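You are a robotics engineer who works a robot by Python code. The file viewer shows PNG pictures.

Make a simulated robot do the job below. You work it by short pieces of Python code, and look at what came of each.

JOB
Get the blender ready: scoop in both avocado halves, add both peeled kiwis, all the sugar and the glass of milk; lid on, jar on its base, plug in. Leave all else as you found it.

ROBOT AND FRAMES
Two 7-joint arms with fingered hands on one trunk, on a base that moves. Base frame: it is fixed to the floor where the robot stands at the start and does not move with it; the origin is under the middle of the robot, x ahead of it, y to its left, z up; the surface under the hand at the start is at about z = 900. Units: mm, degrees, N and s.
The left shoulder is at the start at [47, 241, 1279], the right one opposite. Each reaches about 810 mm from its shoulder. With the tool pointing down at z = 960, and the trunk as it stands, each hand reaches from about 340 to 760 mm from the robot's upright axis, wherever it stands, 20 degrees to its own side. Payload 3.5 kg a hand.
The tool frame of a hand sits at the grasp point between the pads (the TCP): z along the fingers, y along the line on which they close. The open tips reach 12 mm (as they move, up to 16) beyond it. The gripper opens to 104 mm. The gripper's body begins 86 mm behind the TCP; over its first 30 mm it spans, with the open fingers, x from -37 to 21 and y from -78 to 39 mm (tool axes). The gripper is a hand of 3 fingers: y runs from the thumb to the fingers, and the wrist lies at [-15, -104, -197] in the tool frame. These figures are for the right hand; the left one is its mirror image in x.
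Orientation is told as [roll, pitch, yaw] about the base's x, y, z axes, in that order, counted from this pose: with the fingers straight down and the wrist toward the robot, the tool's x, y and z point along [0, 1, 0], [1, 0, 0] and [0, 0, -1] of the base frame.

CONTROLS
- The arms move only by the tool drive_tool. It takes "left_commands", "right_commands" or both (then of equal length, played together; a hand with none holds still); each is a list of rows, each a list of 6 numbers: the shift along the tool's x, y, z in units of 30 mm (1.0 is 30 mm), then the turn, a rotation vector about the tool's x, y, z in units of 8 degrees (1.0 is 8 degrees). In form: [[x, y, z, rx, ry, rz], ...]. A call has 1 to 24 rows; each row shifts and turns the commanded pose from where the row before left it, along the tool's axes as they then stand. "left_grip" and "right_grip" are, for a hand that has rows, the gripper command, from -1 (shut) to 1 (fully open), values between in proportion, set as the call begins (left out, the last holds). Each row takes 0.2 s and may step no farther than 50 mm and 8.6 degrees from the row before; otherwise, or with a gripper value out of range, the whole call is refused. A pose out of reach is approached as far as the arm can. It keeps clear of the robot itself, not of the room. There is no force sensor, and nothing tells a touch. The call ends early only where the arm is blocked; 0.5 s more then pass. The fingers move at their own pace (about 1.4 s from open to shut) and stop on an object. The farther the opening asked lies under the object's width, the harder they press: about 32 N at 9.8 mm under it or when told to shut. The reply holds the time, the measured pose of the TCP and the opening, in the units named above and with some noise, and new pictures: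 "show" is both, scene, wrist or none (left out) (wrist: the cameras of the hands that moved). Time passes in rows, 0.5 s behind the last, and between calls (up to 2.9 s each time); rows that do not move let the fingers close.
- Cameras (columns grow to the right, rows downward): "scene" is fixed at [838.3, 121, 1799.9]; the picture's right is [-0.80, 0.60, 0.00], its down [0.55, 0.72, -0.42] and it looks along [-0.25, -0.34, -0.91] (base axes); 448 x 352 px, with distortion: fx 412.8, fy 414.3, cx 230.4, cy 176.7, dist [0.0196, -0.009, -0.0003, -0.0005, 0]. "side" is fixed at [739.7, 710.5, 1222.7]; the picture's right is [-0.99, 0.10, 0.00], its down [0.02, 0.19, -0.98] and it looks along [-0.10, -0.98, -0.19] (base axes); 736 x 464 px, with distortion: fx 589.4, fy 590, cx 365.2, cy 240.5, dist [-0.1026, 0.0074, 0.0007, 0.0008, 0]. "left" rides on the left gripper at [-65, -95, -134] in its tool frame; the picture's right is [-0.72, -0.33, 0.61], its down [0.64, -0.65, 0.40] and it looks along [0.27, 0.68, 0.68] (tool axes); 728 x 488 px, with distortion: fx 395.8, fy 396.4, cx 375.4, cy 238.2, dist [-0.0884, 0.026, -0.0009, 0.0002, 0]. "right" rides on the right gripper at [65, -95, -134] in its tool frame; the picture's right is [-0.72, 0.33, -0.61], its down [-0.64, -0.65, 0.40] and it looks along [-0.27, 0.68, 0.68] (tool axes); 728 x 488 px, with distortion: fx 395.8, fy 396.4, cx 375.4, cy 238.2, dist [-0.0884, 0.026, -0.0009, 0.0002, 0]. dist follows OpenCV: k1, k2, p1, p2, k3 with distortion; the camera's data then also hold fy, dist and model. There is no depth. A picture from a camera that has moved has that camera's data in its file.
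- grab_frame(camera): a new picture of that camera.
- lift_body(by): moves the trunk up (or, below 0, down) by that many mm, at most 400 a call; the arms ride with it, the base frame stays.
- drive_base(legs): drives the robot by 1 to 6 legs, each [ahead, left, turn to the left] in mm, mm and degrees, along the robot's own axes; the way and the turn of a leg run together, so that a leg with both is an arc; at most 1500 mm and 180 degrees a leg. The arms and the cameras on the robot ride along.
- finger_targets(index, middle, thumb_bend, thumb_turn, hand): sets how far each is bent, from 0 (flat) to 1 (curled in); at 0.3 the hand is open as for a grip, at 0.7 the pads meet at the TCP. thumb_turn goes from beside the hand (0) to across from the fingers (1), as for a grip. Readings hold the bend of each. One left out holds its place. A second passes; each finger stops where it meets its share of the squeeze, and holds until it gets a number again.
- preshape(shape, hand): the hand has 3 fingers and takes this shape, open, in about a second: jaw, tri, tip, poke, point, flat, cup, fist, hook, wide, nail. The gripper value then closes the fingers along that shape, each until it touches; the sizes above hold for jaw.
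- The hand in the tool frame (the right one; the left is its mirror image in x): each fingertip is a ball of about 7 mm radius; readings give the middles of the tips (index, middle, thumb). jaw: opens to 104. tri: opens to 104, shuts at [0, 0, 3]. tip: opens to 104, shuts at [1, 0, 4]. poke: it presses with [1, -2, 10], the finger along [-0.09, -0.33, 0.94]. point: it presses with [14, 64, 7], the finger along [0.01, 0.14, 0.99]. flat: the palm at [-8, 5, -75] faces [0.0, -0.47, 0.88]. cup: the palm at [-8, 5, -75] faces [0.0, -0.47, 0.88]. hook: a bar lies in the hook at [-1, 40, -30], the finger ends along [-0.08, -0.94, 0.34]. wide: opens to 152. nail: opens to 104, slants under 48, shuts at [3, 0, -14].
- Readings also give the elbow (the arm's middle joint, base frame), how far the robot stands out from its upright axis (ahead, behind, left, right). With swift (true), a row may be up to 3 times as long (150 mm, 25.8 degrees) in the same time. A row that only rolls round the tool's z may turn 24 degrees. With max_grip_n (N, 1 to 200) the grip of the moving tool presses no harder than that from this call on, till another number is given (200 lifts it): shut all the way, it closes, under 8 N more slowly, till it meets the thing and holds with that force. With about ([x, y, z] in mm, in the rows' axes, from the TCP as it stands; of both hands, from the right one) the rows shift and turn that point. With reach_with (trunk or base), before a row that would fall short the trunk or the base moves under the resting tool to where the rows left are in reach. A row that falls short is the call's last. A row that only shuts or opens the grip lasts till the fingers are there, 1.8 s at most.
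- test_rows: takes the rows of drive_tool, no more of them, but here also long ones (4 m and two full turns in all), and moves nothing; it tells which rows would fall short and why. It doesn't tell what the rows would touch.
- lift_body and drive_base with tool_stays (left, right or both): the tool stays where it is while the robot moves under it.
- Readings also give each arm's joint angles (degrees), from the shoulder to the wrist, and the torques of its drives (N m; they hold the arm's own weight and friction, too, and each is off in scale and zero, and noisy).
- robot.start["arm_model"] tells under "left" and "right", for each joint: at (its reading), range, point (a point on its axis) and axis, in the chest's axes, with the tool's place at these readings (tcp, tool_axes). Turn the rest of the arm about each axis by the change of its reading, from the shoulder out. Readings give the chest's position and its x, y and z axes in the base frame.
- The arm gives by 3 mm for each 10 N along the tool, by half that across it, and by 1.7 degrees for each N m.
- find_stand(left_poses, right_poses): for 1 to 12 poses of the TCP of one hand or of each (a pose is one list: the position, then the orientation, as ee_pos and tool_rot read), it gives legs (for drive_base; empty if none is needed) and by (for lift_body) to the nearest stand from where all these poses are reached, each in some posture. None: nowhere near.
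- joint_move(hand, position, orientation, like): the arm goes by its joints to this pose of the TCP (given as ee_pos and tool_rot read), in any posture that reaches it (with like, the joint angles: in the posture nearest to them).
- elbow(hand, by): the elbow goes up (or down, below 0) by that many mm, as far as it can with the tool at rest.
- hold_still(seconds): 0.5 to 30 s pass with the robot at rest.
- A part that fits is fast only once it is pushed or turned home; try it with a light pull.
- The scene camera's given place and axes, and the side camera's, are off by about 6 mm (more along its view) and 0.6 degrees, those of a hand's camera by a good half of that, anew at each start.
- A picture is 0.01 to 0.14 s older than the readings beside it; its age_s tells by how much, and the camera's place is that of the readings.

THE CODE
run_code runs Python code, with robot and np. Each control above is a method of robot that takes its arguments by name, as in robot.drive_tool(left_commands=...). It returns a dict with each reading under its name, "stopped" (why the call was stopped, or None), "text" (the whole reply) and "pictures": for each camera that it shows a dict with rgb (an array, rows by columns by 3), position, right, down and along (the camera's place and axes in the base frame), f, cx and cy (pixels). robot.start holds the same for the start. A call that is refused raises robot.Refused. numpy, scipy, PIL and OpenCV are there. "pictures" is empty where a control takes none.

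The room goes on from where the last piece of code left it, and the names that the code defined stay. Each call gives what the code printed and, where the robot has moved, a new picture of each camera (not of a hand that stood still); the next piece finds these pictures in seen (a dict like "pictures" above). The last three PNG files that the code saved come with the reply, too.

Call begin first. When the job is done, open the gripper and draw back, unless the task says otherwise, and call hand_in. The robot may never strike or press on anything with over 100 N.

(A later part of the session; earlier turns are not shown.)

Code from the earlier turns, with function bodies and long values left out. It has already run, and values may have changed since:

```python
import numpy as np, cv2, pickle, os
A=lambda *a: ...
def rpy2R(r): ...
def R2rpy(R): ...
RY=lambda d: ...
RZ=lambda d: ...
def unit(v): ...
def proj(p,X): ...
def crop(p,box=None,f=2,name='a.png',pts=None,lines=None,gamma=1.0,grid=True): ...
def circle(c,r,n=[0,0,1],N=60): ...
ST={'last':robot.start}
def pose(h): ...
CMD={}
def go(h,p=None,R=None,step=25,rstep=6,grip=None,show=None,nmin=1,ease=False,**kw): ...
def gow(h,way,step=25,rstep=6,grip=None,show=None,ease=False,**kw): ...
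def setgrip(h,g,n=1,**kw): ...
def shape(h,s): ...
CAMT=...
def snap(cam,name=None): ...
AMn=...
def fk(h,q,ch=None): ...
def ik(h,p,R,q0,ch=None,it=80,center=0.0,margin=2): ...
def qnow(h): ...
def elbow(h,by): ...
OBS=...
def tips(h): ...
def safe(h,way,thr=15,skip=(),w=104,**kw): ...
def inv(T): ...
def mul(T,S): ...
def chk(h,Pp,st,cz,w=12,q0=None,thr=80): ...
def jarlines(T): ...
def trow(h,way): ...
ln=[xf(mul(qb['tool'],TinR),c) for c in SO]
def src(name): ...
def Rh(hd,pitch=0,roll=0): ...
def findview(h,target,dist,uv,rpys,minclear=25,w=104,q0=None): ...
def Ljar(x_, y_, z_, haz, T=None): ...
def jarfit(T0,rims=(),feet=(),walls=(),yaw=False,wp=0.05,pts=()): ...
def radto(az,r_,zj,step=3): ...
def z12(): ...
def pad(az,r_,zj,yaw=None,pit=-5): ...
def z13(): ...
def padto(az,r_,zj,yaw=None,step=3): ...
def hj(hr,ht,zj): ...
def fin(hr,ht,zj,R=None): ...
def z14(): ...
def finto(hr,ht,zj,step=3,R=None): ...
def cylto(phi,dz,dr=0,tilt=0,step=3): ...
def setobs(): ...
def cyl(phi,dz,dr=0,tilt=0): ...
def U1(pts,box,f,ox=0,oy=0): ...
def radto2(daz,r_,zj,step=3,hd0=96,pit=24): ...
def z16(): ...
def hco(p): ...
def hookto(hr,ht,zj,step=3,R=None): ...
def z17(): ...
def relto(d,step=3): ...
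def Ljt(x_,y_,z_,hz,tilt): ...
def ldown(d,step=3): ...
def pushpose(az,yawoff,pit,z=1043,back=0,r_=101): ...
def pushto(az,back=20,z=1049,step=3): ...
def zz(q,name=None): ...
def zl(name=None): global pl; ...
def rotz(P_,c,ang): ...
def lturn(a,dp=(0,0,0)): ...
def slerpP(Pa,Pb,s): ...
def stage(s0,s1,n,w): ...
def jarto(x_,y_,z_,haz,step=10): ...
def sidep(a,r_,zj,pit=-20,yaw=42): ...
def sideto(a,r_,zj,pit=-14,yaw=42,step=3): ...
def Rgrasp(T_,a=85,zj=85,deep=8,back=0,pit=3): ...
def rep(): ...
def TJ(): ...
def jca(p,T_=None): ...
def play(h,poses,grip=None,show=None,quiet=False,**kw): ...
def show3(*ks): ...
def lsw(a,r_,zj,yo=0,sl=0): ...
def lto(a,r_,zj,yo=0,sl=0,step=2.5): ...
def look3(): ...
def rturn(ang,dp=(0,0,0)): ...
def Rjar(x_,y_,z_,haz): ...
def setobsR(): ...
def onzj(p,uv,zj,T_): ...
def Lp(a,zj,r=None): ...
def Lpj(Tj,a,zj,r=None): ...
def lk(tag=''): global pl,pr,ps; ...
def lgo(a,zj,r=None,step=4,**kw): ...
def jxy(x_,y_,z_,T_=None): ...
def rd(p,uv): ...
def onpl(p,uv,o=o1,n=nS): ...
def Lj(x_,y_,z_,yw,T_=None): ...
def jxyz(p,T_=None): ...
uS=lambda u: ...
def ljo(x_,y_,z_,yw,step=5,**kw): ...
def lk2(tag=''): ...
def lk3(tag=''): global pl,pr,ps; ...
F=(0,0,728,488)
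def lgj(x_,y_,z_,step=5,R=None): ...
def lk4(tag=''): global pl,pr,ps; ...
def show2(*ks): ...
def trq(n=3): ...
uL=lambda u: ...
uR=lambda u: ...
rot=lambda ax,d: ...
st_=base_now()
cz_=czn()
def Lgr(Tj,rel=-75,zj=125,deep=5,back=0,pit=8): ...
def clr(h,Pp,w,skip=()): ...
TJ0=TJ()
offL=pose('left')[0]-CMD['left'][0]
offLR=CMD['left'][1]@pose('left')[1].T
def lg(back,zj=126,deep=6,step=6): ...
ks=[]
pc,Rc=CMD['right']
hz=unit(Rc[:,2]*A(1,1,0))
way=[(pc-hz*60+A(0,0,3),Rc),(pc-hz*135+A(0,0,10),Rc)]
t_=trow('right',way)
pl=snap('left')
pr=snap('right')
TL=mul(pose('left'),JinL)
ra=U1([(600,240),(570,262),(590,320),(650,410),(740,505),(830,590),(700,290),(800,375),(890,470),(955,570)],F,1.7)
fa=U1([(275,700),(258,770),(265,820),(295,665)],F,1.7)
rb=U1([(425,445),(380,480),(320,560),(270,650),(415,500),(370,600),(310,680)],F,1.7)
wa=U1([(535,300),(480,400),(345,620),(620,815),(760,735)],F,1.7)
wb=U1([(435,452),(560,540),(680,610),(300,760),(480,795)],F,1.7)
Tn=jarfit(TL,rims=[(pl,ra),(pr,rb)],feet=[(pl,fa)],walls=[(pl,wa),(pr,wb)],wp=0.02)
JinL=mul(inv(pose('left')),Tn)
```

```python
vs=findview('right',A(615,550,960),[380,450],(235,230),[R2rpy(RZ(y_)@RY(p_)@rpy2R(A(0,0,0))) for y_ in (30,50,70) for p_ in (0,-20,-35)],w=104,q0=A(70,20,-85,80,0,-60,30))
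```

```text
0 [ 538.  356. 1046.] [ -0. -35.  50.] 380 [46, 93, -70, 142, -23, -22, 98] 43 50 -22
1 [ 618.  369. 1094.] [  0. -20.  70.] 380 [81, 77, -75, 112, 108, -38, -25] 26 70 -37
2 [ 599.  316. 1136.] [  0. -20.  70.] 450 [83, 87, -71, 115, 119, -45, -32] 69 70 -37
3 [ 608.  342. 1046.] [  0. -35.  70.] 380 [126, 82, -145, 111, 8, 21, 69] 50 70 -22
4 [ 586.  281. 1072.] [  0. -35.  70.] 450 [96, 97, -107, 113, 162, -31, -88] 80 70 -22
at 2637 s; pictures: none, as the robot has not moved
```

```python
def camproj(h,Pp,pts):
    c,M=CAMT[h]; q=(A(pts)-(Pp[0]+Pp[1]@c))@Pp[1]@M.T
    x_,y_=q[...,0]/q[...,2],q[...,1]/q[...,2]; r2=x_**2+y_**2; k_=1-0.0884*r2+0.026*r2**2
    return np.stack([375.4+395.8*x_*k_,238.2+396.4*y_*k_],-1).round(0)
print(camproj('right',pose('right'),[[587,513,1214]]),proj(pr,A(587,513,1214)))
for p_ in [(600,300,1130),(640,300,1150),(640,260,1150)]:
  for h_,pt_ in [(70,30),(60,35),(60,45),(50,45)]:
    Pp=(A(p_),Rh(h_,pt_)); print(p_,h_,pt_,camproj('right',Pp,[[632,546,917],[551,627,987],[632,546,1091]]).tolist(),chk('right',Pp,st_,cz_,w=104,thr=40))
```

```text
[[208. 335.]] [[205.23 340.91]]
(600, 300, 1130) 70 30 [[201.0, 482.0], [22.0, 571.0], [62.0, 385.0]] ([-12, 54, 27, 141, 45, -58, 95], 0.0, {})
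(600, 300, 1130) 60 35 [[156.0, 519.0], [-92.0, 693.0], [-11.0, 430.0]] ([5, 46, 18, 142, 38, -79, 94], 16.7, {})
(600, 300, 1130) 60 45 [[100.0, 490.0], [-223.0, 691.0], [-77.0, 395.0]] ([15, 60, 6, 142, 41, -87, 104], 10.6, {})
(600, 300, 1130) 50 45 [[81.0, 551.0], [-518.0, 1079.0], [-159.0, 491.0]] ([28, 28, 6, 142, 16, -113, 83], 21.0, {})
(640, 300, 1150) 70 30 [[199.0, 536.0], [-1.0, 657.0], [49.0, 454.0]] ([-2, 61, 20, 133, 49, -56, 96], 0.1, {})
(640, 300, 1150) 60 35 [[159.0, 579.0], [-158.0, 859.0], [-25.0, 517.0]] ([11, 57, 10, 138, 36, -76, 104], 0.0, {})
(640, 300, 1150) 60 45 [[99.0, 551.0], [-336.0, 891.0], [-101.0, 491.0]] ([26, 68, -5, 136, 42, -82, 108], 0.0, {})
(640, 300, 1150) 50 45 [[87.0, 621.0], [-868.0, 1662.0], [-195.0, 626.0]] ([33, 56, -9, 138, 31, -100, 110], 0.0, {})
(640, 260, 1150) 70 30 [[164.0, 538.0], [-47.0, 664.0], [7.0, 461.0]] ([-16, 62, 34, 130, 57, -50, 89], 0.0, {})
(640, 260, 1150) 60 35 [[115.0, 591.0], [-287.0, 937.0], [-98.0, 540.0]] ([-4, 61, 26, 137, 43, -68, 102], 0.0, {})
(640, 260, 1150) 60 45 [[49.0, 562.0], [-576.0, 1030.0], [-210.0, 521.0]] ([0, 75, 19, 135, 48, -72, 107], 0.0, {})
(640, 260, 1150) 50 45 [[23.0, 652.0], [-1861.0, 2569.0], [-445.0, 753.0]] ([18, 68, 4, 138, 39, -88, 114], 0.0, {})
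at 2637 s; pictures: none, as the robot has not moved
```

```python
best=None
for p_ in [(600,330,1100),(630,340,1100),(600,300,1080),(640,330,1120)]:
  for h_,pt_ in [(80,25),(90,25),(85,35),(95,30)]:
    Pp=(A(p_),Rh(h_,pt_)); uv=camproj('right',Pp,[[632,546,917]])[0]; q_,e_,cl=chk('right',Pp,st_,cz_,w=60,thr=35)
    s_=np.hypot(uv[0]-230,uv[1]-370)
    if e_<0.5 and not cl and (best is None or s_<best[0]) and 'every row' in trow('right',[Pp]): best=(s_,Pp,uv,q_,h_,pt_)
print(best[0],best[1][0],best[2:])
shape('right','jaw'); setgrip('right',60/52-1,1)
safe('right',[best[1]],thr=15,w=60,step=12,skip=('jar','jarh'))
def TJL(): return mul(pose('left'),JinL)
def jset(x_,y_,z_,hz,step=8,rstep=3):
    p_,R_=Ljar(x_,y_,z_,hz); return go('left',p_-offL,offLR@R_,step=step,rstep=rstep,quiet=True)
offL=pose('left')[0]-CMD['left'][0]; offLR=CMD['left'][1]@pose('left')[1].T
t_=trow('left',[Ljar(625,540,1040,30),Ljar(632,546,1030,58),Ljar(632,546,915,58)]); print(t_[:200]); assert 'every row' in t_
jset(625,540,1040,30); jset(632,546,1030,58); offL=pose('left')[0]-CMD['left'][0]; offLR=CMD['left'][1]@pose('left')[1].T
jset(633,545,1000,58)
print(TJL(),np.round(qnow('left')),ST['last']['left_fingertips'])
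pl=snap('left'); pr=snap('right')
brd=A([[697,510,917],[482,473,917],[448,759,917],[663,777,917],[697,510,917]])
ln=jarlines(TJL())[:3]+[circle(A(632,546,917),50),circle(A(551.3,626.6,987),43),brd]
crop(pl,None,1.7,'a.png',gamma=0.75,lines=ln); crop(pr,None,1.7,'b.png',lines=ln)
```

```text
10.44030650891055 [ 600.  300. 1080.] (array([233., 360.]), [-12, 118, -23, 120, 78, 26, 85], 95, 30)
right at [ 577.4  387.7 1146.3] [104.7   2.3  -1.1] w 59.3 err [0.86 1.01 2.77] [-0.1   0.36 -0.4 ]
Traceback (most recent call last):
  File "code695", line 9, in <module>
    safe('right',[best[1]],thr=15,w=60,step=12,skip=('jar','jarh'))
    ~~~~^^^^^^^^^^^^^^^^^^^^^^^^^^^^^^^^^^^^^^^^^^^^^^^^^^^^^^^^^^^
  File "code44", line 10, in safe
    if bad or worst>3: raise RuntimeError('unsafe %s ikerr %.1f q %s'%(bad,worst,np.round(q)))
                       ^^^^^^^^^^^^^^^^^^^^^^^^^^^^^^^^^^^^^^^^^^^^^^^^^^^^^^^^^^^^^^^^^^^^^^^
RuntimeError: unsafe {} ikerr 15.3 q [-66.  84.  51. 116. -26.  13. 172.]
at 2639 s; pictures: scene, right, side
```

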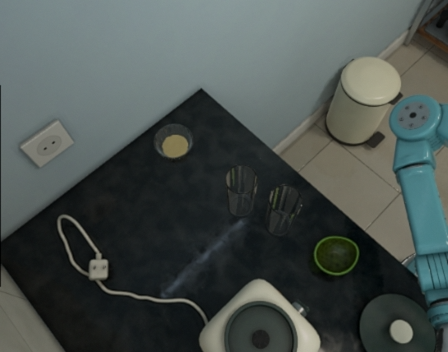

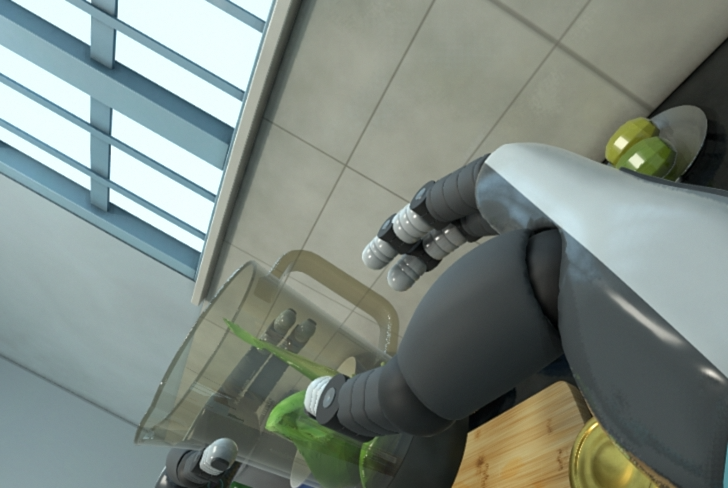

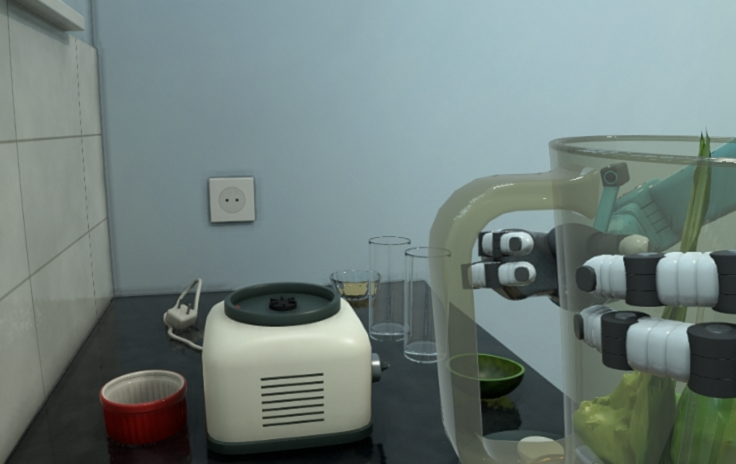

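```python
for n in ['Ljar','Lgr','safe','chk','trow','go','gow','go2','trim','setgrip','Rh','Lh','jm','goto','clr','rep','lk4','show2']:
    try:
        print(src(n))
    except Exception as e: print(n,e)
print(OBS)
```

```text
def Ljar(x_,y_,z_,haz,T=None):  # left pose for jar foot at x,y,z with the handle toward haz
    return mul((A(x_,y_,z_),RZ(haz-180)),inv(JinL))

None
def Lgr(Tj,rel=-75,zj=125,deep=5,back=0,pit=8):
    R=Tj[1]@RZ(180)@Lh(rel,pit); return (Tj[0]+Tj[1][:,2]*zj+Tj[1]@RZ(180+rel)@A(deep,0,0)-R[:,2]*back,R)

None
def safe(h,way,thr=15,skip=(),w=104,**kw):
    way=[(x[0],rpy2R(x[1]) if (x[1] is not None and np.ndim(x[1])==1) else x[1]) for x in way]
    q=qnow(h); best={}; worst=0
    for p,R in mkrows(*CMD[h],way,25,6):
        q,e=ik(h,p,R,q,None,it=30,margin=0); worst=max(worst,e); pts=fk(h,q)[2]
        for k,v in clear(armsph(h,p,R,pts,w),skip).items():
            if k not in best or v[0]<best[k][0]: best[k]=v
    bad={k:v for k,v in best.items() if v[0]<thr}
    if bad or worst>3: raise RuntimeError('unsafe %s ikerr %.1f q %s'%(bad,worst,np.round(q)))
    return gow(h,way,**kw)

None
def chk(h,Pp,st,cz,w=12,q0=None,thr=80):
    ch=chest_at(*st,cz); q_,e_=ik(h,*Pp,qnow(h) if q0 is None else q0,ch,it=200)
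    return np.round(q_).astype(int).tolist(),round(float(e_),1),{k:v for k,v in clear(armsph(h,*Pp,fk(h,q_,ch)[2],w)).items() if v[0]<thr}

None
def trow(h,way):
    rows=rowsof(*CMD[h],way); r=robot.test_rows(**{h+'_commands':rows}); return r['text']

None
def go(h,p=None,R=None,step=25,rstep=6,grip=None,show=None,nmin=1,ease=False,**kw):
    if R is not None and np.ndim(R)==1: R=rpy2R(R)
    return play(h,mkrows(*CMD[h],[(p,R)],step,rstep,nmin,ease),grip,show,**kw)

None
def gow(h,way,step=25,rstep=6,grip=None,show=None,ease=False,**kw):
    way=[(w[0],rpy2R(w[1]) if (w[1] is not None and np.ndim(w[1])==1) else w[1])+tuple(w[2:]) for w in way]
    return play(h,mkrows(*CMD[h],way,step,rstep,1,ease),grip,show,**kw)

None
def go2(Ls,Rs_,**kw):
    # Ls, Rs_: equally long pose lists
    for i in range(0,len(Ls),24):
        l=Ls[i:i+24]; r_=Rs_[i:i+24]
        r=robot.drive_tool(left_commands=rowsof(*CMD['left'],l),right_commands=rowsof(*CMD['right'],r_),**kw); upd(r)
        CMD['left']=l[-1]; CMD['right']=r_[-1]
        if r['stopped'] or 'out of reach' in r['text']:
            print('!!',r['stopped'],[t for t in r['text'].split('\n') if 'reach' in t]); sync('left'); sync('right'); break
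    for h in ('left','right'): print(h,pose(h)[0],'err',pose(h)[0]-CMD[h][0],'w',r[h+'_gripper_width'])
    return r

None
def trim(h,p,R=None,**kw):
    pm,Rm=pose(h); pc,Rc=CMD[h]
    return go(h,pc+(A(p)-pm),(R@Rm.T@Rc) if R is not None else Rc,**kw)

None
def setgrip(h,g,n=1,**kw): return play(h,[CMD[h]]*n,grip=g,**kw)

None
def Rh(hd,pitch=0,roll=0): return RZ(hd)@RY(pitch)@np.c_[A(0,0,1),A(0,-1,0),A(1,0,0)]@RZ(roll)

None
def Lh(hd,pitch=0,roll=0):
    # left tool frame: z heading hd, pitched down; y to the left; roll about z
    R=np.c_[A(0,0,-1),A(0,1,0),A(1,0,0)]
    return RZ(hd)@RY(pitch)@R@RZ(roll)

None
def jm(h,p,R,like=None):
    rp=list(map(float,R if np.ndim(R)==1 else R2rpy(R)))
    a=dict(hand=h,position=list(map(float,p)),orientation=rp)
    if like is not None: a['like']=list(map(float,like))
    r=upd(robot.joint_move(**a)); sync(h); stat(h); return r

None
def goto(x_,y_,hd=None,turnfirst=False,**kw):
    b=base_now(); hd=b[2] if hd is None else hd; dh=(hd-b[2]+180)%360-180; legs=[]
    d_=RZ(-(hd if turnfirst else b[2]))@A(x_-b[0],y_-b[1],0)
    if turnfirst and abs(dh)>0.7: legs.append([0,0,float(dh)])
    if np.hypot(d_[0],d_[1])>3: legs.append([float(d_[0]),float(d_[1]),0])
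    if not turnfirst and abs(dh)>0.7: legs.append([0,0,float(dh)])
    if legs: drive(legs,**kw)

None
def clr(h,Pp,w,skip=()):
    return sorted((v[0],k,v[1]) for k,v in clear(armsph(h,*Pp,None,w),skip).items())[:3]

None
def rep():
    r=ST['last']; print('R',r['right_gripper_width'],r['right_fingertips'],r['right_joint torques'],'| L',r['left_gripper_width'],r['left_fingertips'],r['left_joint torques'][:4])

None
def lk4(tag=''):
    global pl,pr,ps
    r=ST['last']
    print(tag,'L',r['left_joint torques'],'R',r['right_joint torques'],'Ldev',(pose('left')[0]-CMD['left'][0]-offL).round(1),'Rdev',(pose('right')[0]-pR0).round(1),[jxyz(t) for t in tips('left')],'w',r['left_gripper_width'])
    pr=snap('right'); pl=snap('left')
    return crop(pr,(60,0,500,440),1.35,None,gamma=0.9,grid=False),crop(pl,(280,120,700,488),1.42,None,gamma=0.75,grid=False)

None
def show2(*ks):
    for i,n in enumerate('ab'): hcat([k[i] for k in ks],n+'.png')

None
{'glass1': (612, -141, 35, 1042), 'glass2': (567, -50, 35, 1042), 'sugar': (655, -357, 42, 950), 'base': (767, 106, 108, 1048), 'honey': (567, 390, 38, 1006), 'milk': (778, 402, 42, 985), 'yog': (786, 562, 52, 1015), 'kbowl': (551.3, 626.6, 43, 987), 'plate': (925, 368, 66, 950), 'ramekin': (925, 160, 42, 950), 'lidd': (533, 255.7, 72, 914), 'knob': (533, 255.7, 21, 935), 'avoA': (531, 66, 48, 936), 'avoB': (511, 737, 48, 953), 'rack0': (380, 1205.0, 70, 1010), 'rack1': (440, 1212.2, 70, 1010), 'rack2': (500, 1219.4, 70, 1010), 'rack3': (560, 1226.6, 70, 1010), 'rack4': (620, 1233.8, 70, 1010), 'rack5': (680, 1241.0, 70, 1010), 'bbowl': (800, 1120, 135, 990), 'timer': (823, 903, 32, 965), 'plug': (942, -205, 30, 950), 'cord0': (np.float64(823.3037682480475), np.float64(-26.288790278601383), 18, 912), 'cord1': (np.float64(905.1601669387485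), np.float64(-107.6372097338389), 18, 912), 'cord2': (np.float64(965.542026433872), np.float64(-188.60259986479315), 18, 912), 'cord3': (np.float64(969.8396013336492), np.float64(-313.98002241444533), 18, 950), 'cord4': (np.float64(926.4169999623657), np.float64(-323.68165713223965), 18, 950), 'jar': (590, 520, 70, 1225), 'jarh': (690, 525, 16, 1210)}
at 2639 s; pictures: none, as the robot has not moved
```

```python
def TJL(): return mul(pose('left'),JinL)
print(TJL()[0], R2rpy(TJL()[1]))
print(pose('right')[0],qnow('right').round())
w=[(A(580,340,1150),Rh(85,0)),(A(600,300,1130),Rh(70,30))]
print(trow('right',w))
for Pp in w: print(chk('right',Pp,st_,cz_,w=60))
for a in [(625,540,1040,30),(632,546,1030,58),(632,546,917,58)]:
    Pp=Ljar(*a); print(a,Pp[0].round(),chk('left',Pp,st_,cz_,w=120))
print(offL,offLR, CMD['left'][0]-pose('left')[0])
```

```text
[ 586.83  512.93 1040.78] [178.9   -2.47 -85.83]
[ 577.4  387.7 1146.3] [ -6.  60.  -9. 126.  78.  10.  76.]
every row is in reach
right fingertips at the last pose, as now bent (base frame): [[638.0, 294.0, 1135.0], [635.0, 286.0, 1121.0], [567.0, 316.0, 1131.0]]
([-23, 57, 20, 131, 78, -10, 73], 0.1, {})
([-12, 54, 27, 141, 46, -58, 95], 0.0, {})
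(625, 540, 1040, 30) [ 621.  540. 1169.] ([49, 16, -59, 109, 162, 59, -37], 70.9, {'jar': (-47, 'hand10'), 'jarh': (33, 'hand8')})
(632, 546, 1030, 58) [ 628.  544. 1159.] ([64, 0, -75, 99, 156, 92, -22], 0.0, {'jar': (-57, 'hand10'), 'jarh': (61, 'hand8')})
(632, 546, 917, 58) [ 628.  544. 1046.] ([70, 0, -100, 88, 161, 91, 6], 0.0, {'honey': (64, 'hand11'), 'kbowl': (40, 'hand4'), 'jar': (-57, 'hand10'), 'jarh': (61, 'hand8')})
[ 0.92 -1.08 -1.09] [[ 1.  0. -0.]
 [-0.  1.  0.]
 [ 0. -0.  1.]] [-0.6   2.05  0.16]
at 2639 s; pictures: scene, side
```

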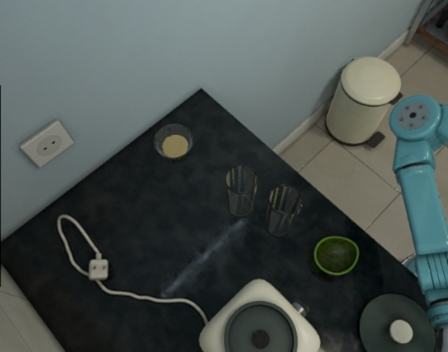

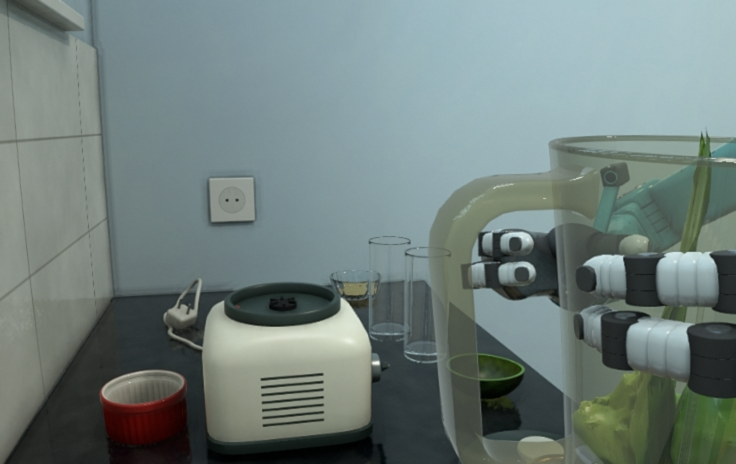

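```python
gow('right',w)
print(qnow('right').round())
print(trow('left',[Ljar(605,526,1042,17),Ljar(625,540,1040,30),Ljar(632,546,1030,58)]))
pr=snap('right'); pl=snap('left')
Tt=(A(632,546,917),RZ(58-180))
crop(pr,F,1.6,'a.png',lines=jarlines(Tt),grid=False)
```

```text
right at [ 601.5  299.3 1132.6] [ 60.1   0.1 -20.6] w 59.9 err [ 1.5 -0.7  2.6] [ 0.13  0.06 -0.6 ]
[-12.  57.  26. 141.  45. -56.  98.]
left hand would fall short: row 2, 3 (row 2: joint 3, 5 at its end (1 is at the shoulder); short by 22.0 mm and 12.0 degrees; another posture of the arm reaches the last pose; with reach_with the robot looks for a place from which the rows are in reach)
left fingertips at the last pose, as now bent (base frame): [[647.0, 605.0, 1165.0], [647.0, 602.0, 1147.0], [612.0, 486.0, 1160.0]]
at 2641 s; pictures: scene, right, side, a.png
```

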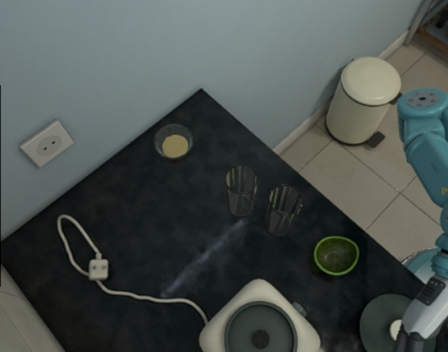

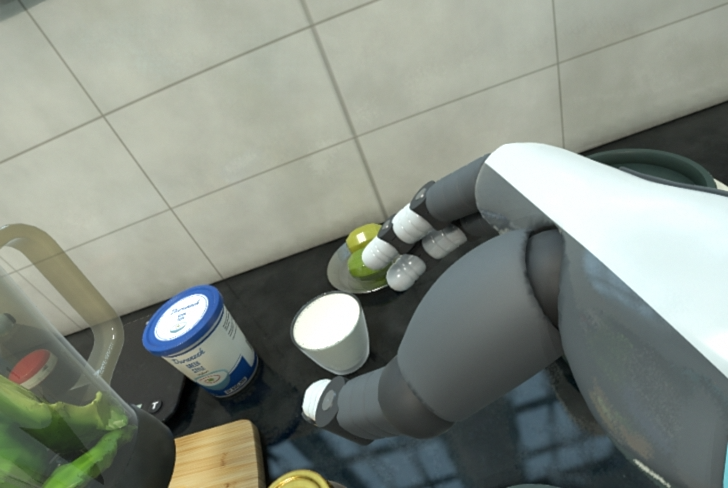

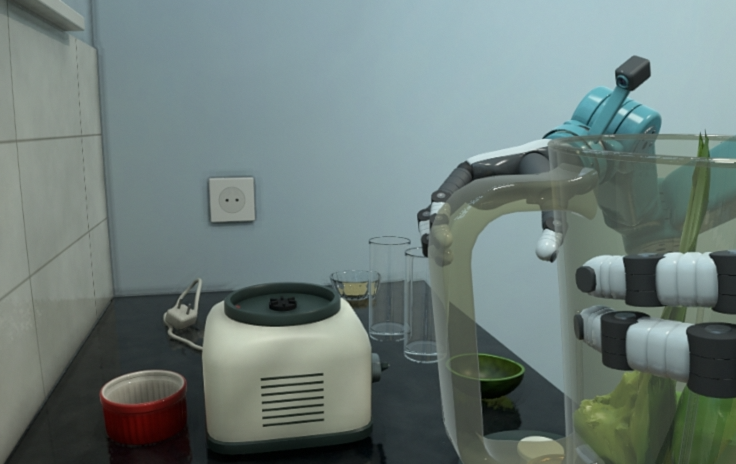

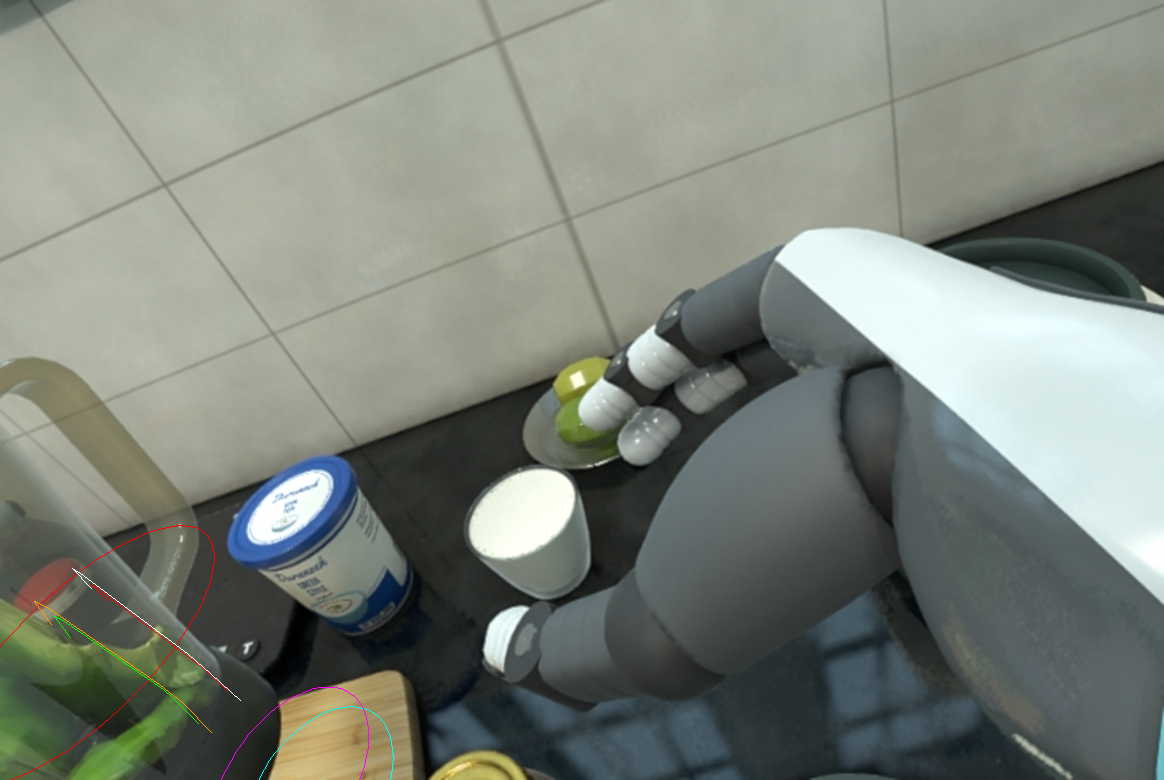

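```python
print(qnow('left').round(), ST['last']['left_elbow'])
elbow('left',-120)
print(qnow('left').round(), ST['last']['left_elbow'], pose('left')[0], CMD['left'][0])
rep()
print(trow('left',[Ljar(605,526,1042,17),Ljar(625,540,1040,30),Ljar(632,546,1030,58),Ljar(632,546,970,58),Ljar(632,546,917,58)]))
```

```text
[ 109.   22. -122.  106.  146.   33.   45.] [272.4, 869.1, 1310.8]
[  92.   29. -101.  107.  164.   25.   12.] [252.4, 892.5, 1231.3] [ 585.7  521.3 1170.1] [ 584.6   522.95 1170.16]
R 59.9 [[6.7, 37.0, 3.7], [-10.8, 36.5, 4.3], [0.2, -38.9, 2.9]] [4.17, 7.53, 3.71, 2.19, -0.3, 0.74, -0.01] | L 102.2 [[-5.6, 65.3, -0.9], [12.3, 62.0, 3.6], [1.7, -59.5, 1.3]] [15.99, -0.26, 10.36, 0.92]
left hand would fall short: row 2, 3, 4, 5 (row 2: joint 3, 5 at its end (1 is at the shoulder); short by 23.0 mm and 12.0 degrees; another posture of the arm reaches the last pose; with reach_with the robot looks for a place from which the rows are in reach)
left fingertips at the last pose, as now bent (base frame): [[647.0, 606.0, 1052.0], [648.0, 602.0, 1034.0], [612.0, 487.0, 1046.0]]
at 2642 s; pictures: scene, side
```

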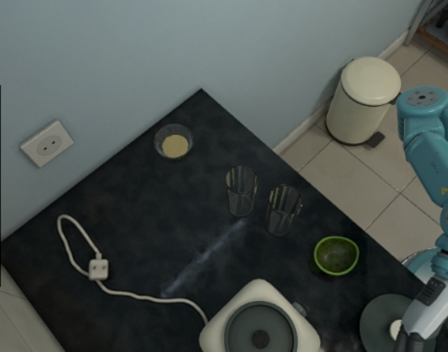

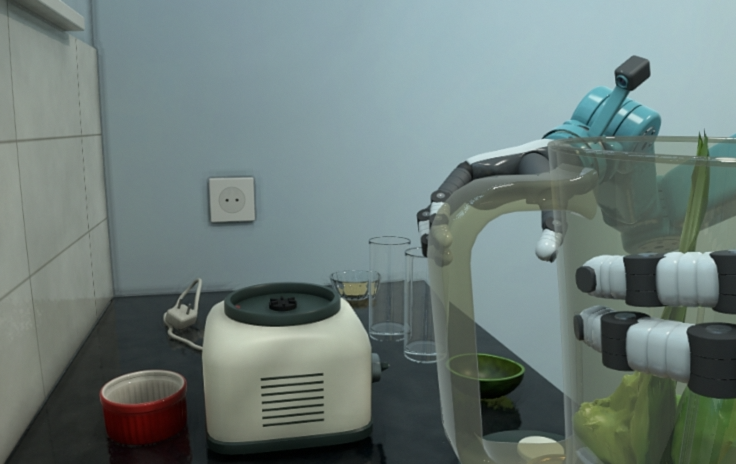

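```python
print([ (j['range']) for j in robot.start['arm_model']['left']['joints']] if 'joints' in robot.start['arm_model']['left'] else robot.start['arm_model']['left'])
print(src('ik'))
print(src('fk'))
```

```text
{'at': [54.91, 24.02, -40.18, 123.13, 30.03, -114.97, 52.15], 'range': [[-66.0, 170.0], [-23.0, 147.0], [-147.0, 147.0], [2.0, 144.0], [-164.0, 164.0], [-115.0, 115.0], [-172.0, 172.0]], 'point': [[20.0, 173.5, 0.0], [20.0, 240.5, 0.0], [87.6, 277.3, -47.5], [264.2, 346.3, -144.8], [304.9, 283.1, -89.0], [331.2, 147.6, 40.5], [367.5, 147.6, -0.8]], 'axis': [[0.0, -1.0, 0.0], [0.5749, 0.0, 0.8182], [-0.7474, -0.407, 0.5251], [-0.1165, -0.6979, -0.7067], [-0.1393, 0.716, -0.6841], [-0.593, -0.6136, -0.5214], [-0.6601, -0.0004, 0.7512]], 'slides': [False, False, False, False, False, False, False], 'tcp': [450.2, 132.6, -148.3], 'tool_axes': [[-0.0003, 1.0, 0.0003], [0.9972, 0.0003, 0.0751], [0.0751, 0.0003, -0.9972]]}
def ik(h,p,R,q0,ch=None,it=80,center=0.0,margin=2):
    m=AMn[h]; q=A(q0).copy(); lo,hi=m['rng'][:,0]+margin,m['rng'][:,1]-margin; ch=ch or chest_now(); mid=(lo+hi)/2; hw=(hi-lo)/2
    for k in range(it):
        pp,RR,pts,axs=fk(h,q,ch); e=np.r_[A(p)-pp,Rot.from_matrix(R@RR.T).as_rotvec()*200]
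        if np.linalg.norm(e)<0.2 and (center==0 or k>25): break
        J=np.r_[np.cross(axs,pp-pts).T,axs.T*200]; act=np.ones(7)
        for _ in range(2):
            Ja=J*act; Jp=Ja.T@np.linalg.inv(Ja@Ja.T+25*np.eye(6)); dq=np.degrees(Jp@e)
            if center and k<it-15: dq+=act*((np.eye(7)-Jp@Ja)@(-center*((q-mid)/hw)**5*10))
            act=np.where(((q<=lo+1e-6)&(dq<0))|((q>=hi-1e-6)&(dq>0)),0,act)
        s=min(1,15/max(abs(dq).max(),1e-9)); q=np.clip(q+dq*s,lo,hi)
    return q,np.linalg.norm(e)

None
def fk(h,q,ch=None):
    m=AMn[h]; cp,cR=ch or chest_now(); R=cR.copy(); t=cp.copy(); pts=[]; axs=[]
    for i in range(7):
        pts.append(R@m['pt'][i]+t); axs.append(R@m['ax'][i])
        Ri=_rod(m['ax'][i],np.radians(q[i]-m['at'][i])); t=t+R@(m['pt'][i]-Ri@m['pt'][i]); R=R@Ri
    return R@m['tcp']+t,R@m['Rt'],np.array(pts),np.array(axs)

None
at 2642 s; pictures: none, as the robot has not moved
```

```python
rng_=np.random.default_rng(0)
def allq(h,Pp,n=60,ch=None,margin=3):
    m=AMn[h]; out=[]
    for i in range(n):
        q0=rng_.uniform(m['rng'][:,0]*0.9,m['rng'][:,1]*0.9)
        q,e=ik(h,*Pp,q0,ch,it=60,margin=margin)
        if e<0.5: out.append(np.r_[q,fk(h,q,ch)[2][3]])
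    out=np.array(out)
    return out[np.argsort(out[:,-1])] if len(out) else out
np.set_printoptions(linewidth=200)
for a in [(587,513,1041,4),(605,526,1042,17),(625,540,1040,30),(630,544,1035,45),(632,546,1030,58),(632,546,917,58)]:
    o=allq('left',Ljar(*a),50); print(a); 
    print(np.round(o[::max(1,len(o)//9)]).astype(int))
```

```text
(587, 513, 1041, 4)
[[  30  -19  -13  107 -145   65 -128  206  633 1006]
 [  29  -20  -13  107   35  -66   51  206  630 1007]
 [  29  -20  -13  107   35  -66   51  206  630 1007]
 [  29  -20  -13  107 -145   66 -129  206  630 1007]
 [  48   15  -46  107 -144   39  -85  221  813 1049]
 [  63   24  -64  107 -154   30  -58  234  864 1108]
 [  69   27  -72  107 -161   27  -45  240  877 1136]
 [  70   27  -72  107   19  -27  135  240  878 1137]
 [  78   28  -83  107    8  -25  153  247  888 1172]
 [  85   29  -91  107   -2  -25  169  253  891 1201]
 [ 103   26 -112  107  -24  -29 -153  266  881 1278]
 [ 116   18 -129  107  -35  -37 -128  276  849 1340]]
(605, 526, 1042, 17)
[[  32   -8  -28  110   17  -54   80  203  689  999]
 [  27  -20  -19  110   17  -58   64  196  624 1001]
 [  27  -20  -19  110   17  -58   64  196  624 1001]
 [  27  -20  -19  110   17  -58   64  196  624 1001]
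 [  49   13  -50  110   11  -46  116  226  804 1048]
 [  63   22  -67  110    5  -44  141  243  853 1108]
 [ 101   23 -109  110  -10  -46 -166  275  871 1269]
 [ 108   20 -118  110  -12  -47 -155  280  858 1302]
 [ 118   14 -130  110  -15  -50 -139  285  828 1350]]
(625, 540, 1040, 30)
[[  27  -18  -26  109   -4  -53   83  196  631 1000]
 [  27  -19  -25  109   -4  -52   82  195  625 1000]
 [  27  -20  -25  109   -4  -52   81  194  620 1001]
 [  26  -20  -25  109   -4  -52   80  194  620 1001]
 [  26  -20  -25  109   -4  -52   80  194  620 1001]
 [  34   -7  -35  109   -6  -54  101  209  693 1003]
 [  36   -4  -38  109   -6  -54  106  214  709 1007]
 [  38   -2  -39  109   -6  -54  108  216  717 1010]
 [  38   -2  -40  109   -6  -55  109  217  721 1011]
 [  46    6  -49  109   -7  -56  123  231  767 1034]
 [  52   11  -56  109   -7  -57  133  241  794 1057]
 [  78   20  -85  109   -6  -60  167  274  852 1167]
 [  80   20  -87  109   -6  -60  169  276  854 1176]
 [  99   18 -107  109   -4  -62 -169  292  848 1262]
 [  99   18 -108  109   -4  -62 -169  292  848 1262]]
(630, 544, 1035, 45)
[[  28  -18  -37  106  147   57  -71  198  628 1001]
 [  29  -17  -38  106  -33  -57  110  200  635 1002]
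 [  27  -20  -35  106  -33  -55  106  193  616 1002]
 [  27  -20  -35  106  -33  -55  106  193  615 1002]
 [  27  -20  -35  106  -33  -55  106  193  615 1002]
 [  27  -20  -35  106  -33  -55  106  193  615 1002]
 [  56    6  -65  106  159   75  -33  264  771 1071]
 [  59    7  -67  106  160   76  -31  268  778 1080]
 [  77   11  -86  106  -10  -81  169  296  810 1159]
 [  97    9 -106  106    2  -83 -169  315  806 1255]
 [ 124   -7 -134  106 -161   76   44  310  723 1378]
 [ 128  -11 -138  106 -158   74   50  305  700 1393]]
(632, 546, 1030, 58)
[[  31  -20  -44   99  -52  -66  126  209  618 1012]
 [  31  -20  -44   99  -52  -66  126  209  618 1012]
 [  31  -20  -44   99  -52  -66  126  209  618 1012]
 [  31  -20  -44   99  -52  -66  126  209  618 1012]
 [  31  -20  -44   99  -51  -66  126  210  620 1012]
 [  45   -9  -57   99  -41  -80  140  249  689 1036]
 [  67    1  -78   99  159   93  -18  298  754 1116]
 [  70    1  -80   99  161   94  -16  302  757 1125]
 [  74    2  -85   99  -14  -96  169  310  763 1147]
 [ 108   -5 -117   99 -161   94   26  331  736 1304]
 [ 109   -6 -118   99 -160   94   27  330  734 1309]
 [ 112   -7 -121   99 -157   92   30  329  725 1322]]
(632, 546, 917, 58)
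[[  21  -17  -43   88  -64  -52  143  165  619  985]
 [  19  -19  -41   88  -67  -49  141  159  606  986]
 [  18  -20  -39   88  -67  -48  140  156  600  987]
 [  18  -20  -39   88  113   48  -40  156  600  987]
 [  36   -5  -61   88  -51  -69  155  210  692 1003]
 [  75   -1 -106   88  -13  -93 -169  311  752 1140]
 [  76   -1 -106   88  -13  -93 -168  312  751 1143]
 [ 100  -16 -135   88 -161   91   42  340  688 1256]
 [ 104  -20 -141   88 -155   89   48  339  667 1274]]
at 2642 s; pictures: none, as the robot has not moved
```

```python
qa=qnow('left'); qb,e=ik('left',*Ljar(630,544,1050,58),A(60,-2,-70,99,152,90,-22),it=200,margin=8); print(qb.round(),e)
qa2=qa.copy(); 
for t in np.linspace(0,1,11):
    q=qa+(qb-qa)*t; q[4]=min(q[4],164-12*t**0.5*(t>0))
    pp,RR,pts,_=fk('left',q); Tj_=mul((pp,RR),JinL); z_=Tj_[1][:,2]; hz=-Tj_[1][:,0]
    print(round(t,1),Tj_[0].round(),'tilt',round(np.degrees(np.arccos(z_[2])),1),'toward',round(np.degrees(np.arctan2(z_[1],z_[0]))),'haz',round(np.degrees(np.arctan2(hz[1],hz[0]))),q.round())
print(fk('left',qa)[0]-pose('left')[0])
```

```text
[ 62.  -2. -70. 100. 154.  92. -27.] 0.0006377893163991954
0.0 [ 588.  513. 1040.] tilt 2.5 toward 73 haz 4 [  92.   29. -101.  107.  164.   25.   12.]
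0.1 [ 612.  505. 1053.] tilt 5.7 toward 171 haz 8 [ 89.  26. -98. 106. 160.  32.   8.]
0.2 [ 630.  499. 1065.] tilt 9.7 toward 178 haz 12 [ 86.  22. -95. 105. 159.  39.   4.]
0.3 [ 645.  496. 1077.] tilt 12.6 toward -180 haz 17 [ 83.  19. -91. 105. 157.  45.  -0.]
0.4 [ 656.  497. 1086.] tilt 14.5 toward -178 haz 23 [ 80.  16. -88. 104. 156.  52.  -4.]
0.5 [ 663.  501. 1092.] tilt 15.2 toward -176 haz 29 [ 77.  13. -85. 103. 156.  59.  -8.]
0.6 [ 667.  509. 1094.] tilt 14.9 toward -174 haz 35 [ 74.  10. -82. 103. 155.  65. -12.]
0.7 [ 666.  518. 1092.] tilt 13.4 toward -171 haz 41 [ 71.   7. -79. 102. 154.  72. -16.]
0.8 [ 660.  529. 1085.] tilt 10.8 toward -169 haz 47 [ 68.   4. -76. 101. 153.  79. -20.]
0.9 [ 650.  539. 1073.] tilt 6.9 toward -166 haz 53 [ 65.   1. -73. 101. 153.  85. -24.]
1.0 [ 634.  549. 1058.] tilt 2.0 toward -159 haz 59 [ 62.  -2. -70. 100. 152.  92. -27.]
[-0.26 -0.6  -0.99]
at 2642 s; pictures: none, as the robot has not moved
```

```python
wayL=[]
for t in np.linspace(0,1,21)[1:]:
    q=qa+(qb-qa)*t; q[4]=min(q[4],164-12*t**0.5)
    pp,RR,pts,_=fk('left',q); wayL.append((pp,RR))
wayL.append(Ljar(632,546,1050,58))
tx=trow('left',wayL); print(tx)
if 'every row' in tx:
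    play('left',wayL); print(qnow('left').round()); rep(); print(TJL()[0],R2rpy(TJL()[1]))
```

```text
every row is in reach
left fingertips at the last pose, as now bent (base frame): [[647.0, 605.0, 1185.0], [647.0, 602.0, 1167.0], [611.0, 486.0, 1179.0]]
left at [ 627.7  542.8 1178. ] [-82.6   0.   73.1] w 102.2 err [-0.31 -1.52 -1.41] [ 0.1  -0.35  0.21]
[ 68.  -0. -76.  99. 159.  94. -21.]
R 59.9 [[6.7, 37.0, 3.7], [-10.8, 36.5, 4.3], [0.2, -38.9, 2.9]] [3.4, 7.44, 4.04, 2.28, -0.37, 0.74, -0.02] | L 102.2 [[-5.6, 65.3, -0.9], [13.4, 62.0, 3.1], [1.0, -57.6, 1.1]] [15.68, -3.54, 7.45, 3.16]
[ 632.47  544.73 1048.62] [-179.73   -0.24  -31.79]
at 2647 s; pictures: scene, left, side
```

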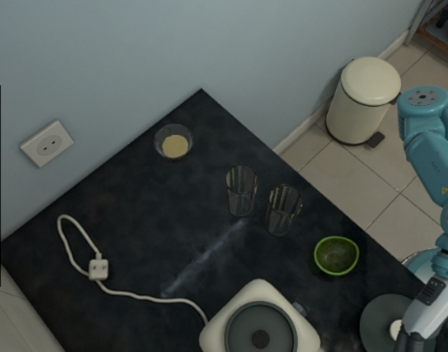

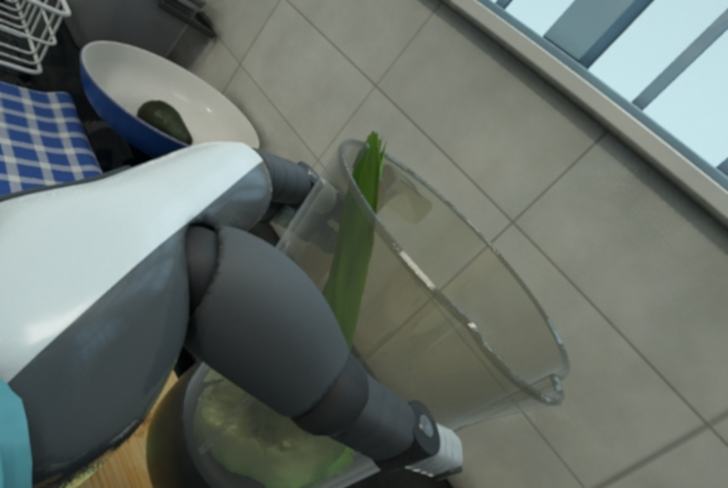

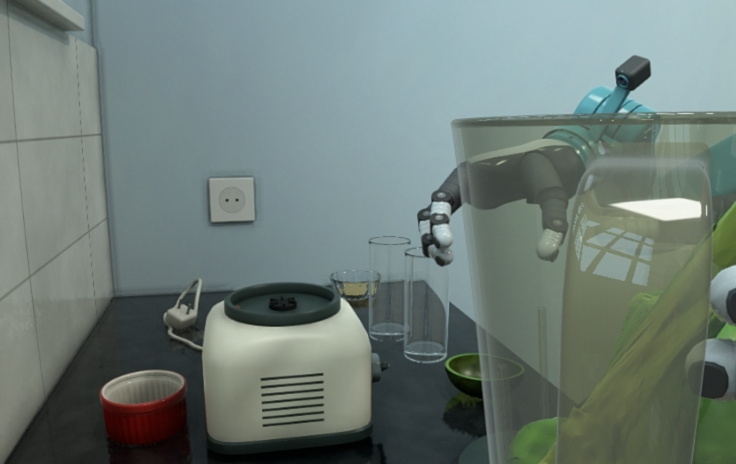

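```python
print(src('findview')); print(src('camproj'))
OBS['jar']=(632,546,70,1225); OBS['jarh']=(632+100*np.cos(np.radians(58)),546+100*np.sin(np.radians(58)),16,1210)
tg=[A(632,546,917),A(632,546,1091),A(551,627,987),A(697,510,917)]
for p_,R_ in [((640,330,1100),Rh(90,45)),((640,330,1100),Rh(100,45)),((660,320,1090),Rh(100,50)),((680,320,1100),Rh(110,45)),((650,330,1100),Rh(90,60))]:
    Pp=(A(p_),R_); print(p_,np.round(camproj('right',Pp,tg)).tolist(),chk('right',Pp,st_,cz_,w=60))
```

```text
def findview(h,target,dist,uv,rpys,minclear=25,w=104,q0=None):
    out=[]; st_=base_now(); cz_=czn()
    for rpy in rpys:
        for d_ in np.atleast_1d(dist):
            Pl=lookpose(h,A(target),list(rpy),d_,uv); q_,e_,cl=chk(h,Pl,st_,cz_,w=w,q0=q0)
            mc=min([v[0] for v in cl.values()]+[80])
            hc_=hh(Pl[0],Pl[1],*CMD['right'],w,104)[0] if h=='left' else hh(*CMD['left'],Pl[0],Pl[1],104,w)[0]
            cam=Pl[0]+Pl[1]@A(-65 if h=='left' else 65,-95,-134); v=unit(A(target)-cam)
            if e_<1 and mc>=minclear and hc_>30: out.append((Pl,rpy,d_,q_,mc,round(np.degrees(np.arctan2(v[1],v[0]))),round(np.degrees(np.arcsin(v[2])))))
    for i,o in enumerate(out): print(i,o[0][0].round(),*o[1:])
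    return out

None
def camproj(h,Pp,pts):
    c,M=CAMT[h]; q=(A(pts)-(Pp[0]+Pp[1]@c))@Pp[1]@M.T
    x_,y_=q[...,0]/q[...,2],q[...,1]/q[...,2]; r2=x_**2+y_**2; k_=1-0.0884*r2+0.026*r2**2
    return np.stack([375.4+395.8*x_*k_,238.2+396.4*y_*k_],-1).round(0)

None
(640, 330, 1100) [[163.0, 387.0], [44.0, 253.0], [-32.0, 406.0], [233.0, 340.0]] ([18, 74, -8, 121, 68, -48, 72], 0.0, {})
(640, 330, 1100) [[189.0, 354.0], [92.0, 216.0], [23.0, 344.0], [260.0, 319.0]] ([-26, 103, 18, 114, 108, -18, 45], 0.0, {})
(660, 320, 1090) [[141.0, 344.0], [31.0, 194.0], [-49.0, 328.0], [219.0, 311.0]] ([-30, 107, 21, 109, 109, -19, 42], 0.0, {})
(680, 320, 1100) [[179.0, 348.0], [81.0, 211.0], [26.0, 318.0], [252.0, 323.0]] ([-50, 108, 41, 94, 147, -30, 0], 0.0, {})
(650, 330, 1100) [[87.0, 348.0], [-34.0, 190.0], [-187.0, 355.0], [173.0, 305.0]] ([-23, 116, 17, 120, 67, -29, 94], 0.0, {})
at 2647 s; pictures: none, as the robot has not moved
```

```python
w=[(A(640,330,1110),Rh(100,35))]
print(trow('right',w)); print(camproj('right',w[0],tg))
safe('right',w,w=60)
go('left',*Ljar(632,546,947,58),step=15)
print(TJL()[0],R2rpy(TJL()[1])); rep()
pr=snap('right')
crop(pr,(0,120,420,488),2.4,'a.png',lines=jarlines(TJL()),grid=False)
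```

```text
every row is in reach
right fingertips at the last pose, as now bent (base frame): [[677.0, 344.0, 1115.0], [678.0, 334.0, 1101.0], [603.0, 327.0, 1110.0]]
[[235. 387.]
 [131. 266.]
 [ 85. 388.]
 [298. 348.]]
right at [ 642.8  330.9 1111.5] [54.9  0.1  9.7] w 59.9 err [2.8 0.9 1.5] [-0.12  0.08 -0.3 ]
left at [ 629.5  543.9 1078.2] [-82.5   0.1  73.1] w 101.9 err [ 1.49 -0.42  1.79] [ 0.04 -0.22  0.21]
[633.99 545.68 948.81] [-179.85   -0.17  -31.79]
R 59.9 [[6.7, 37.0, 3.7], [-10.8, 36.5, 4.3], [0.2, -38.9, 2.9]] [6.62, 9.39, 5.37, 1.51, 0.2, 0.78, -0.04] | L 101.9 [[-5.6, 65.3, -0.9], [13.4, 62.0, 3.1], [0.7, -60.2, 1.4]] [14.75, -5.59, 6.21, 4.79]
at 2651 s; pictures: scene, right, left, side, a.png
```

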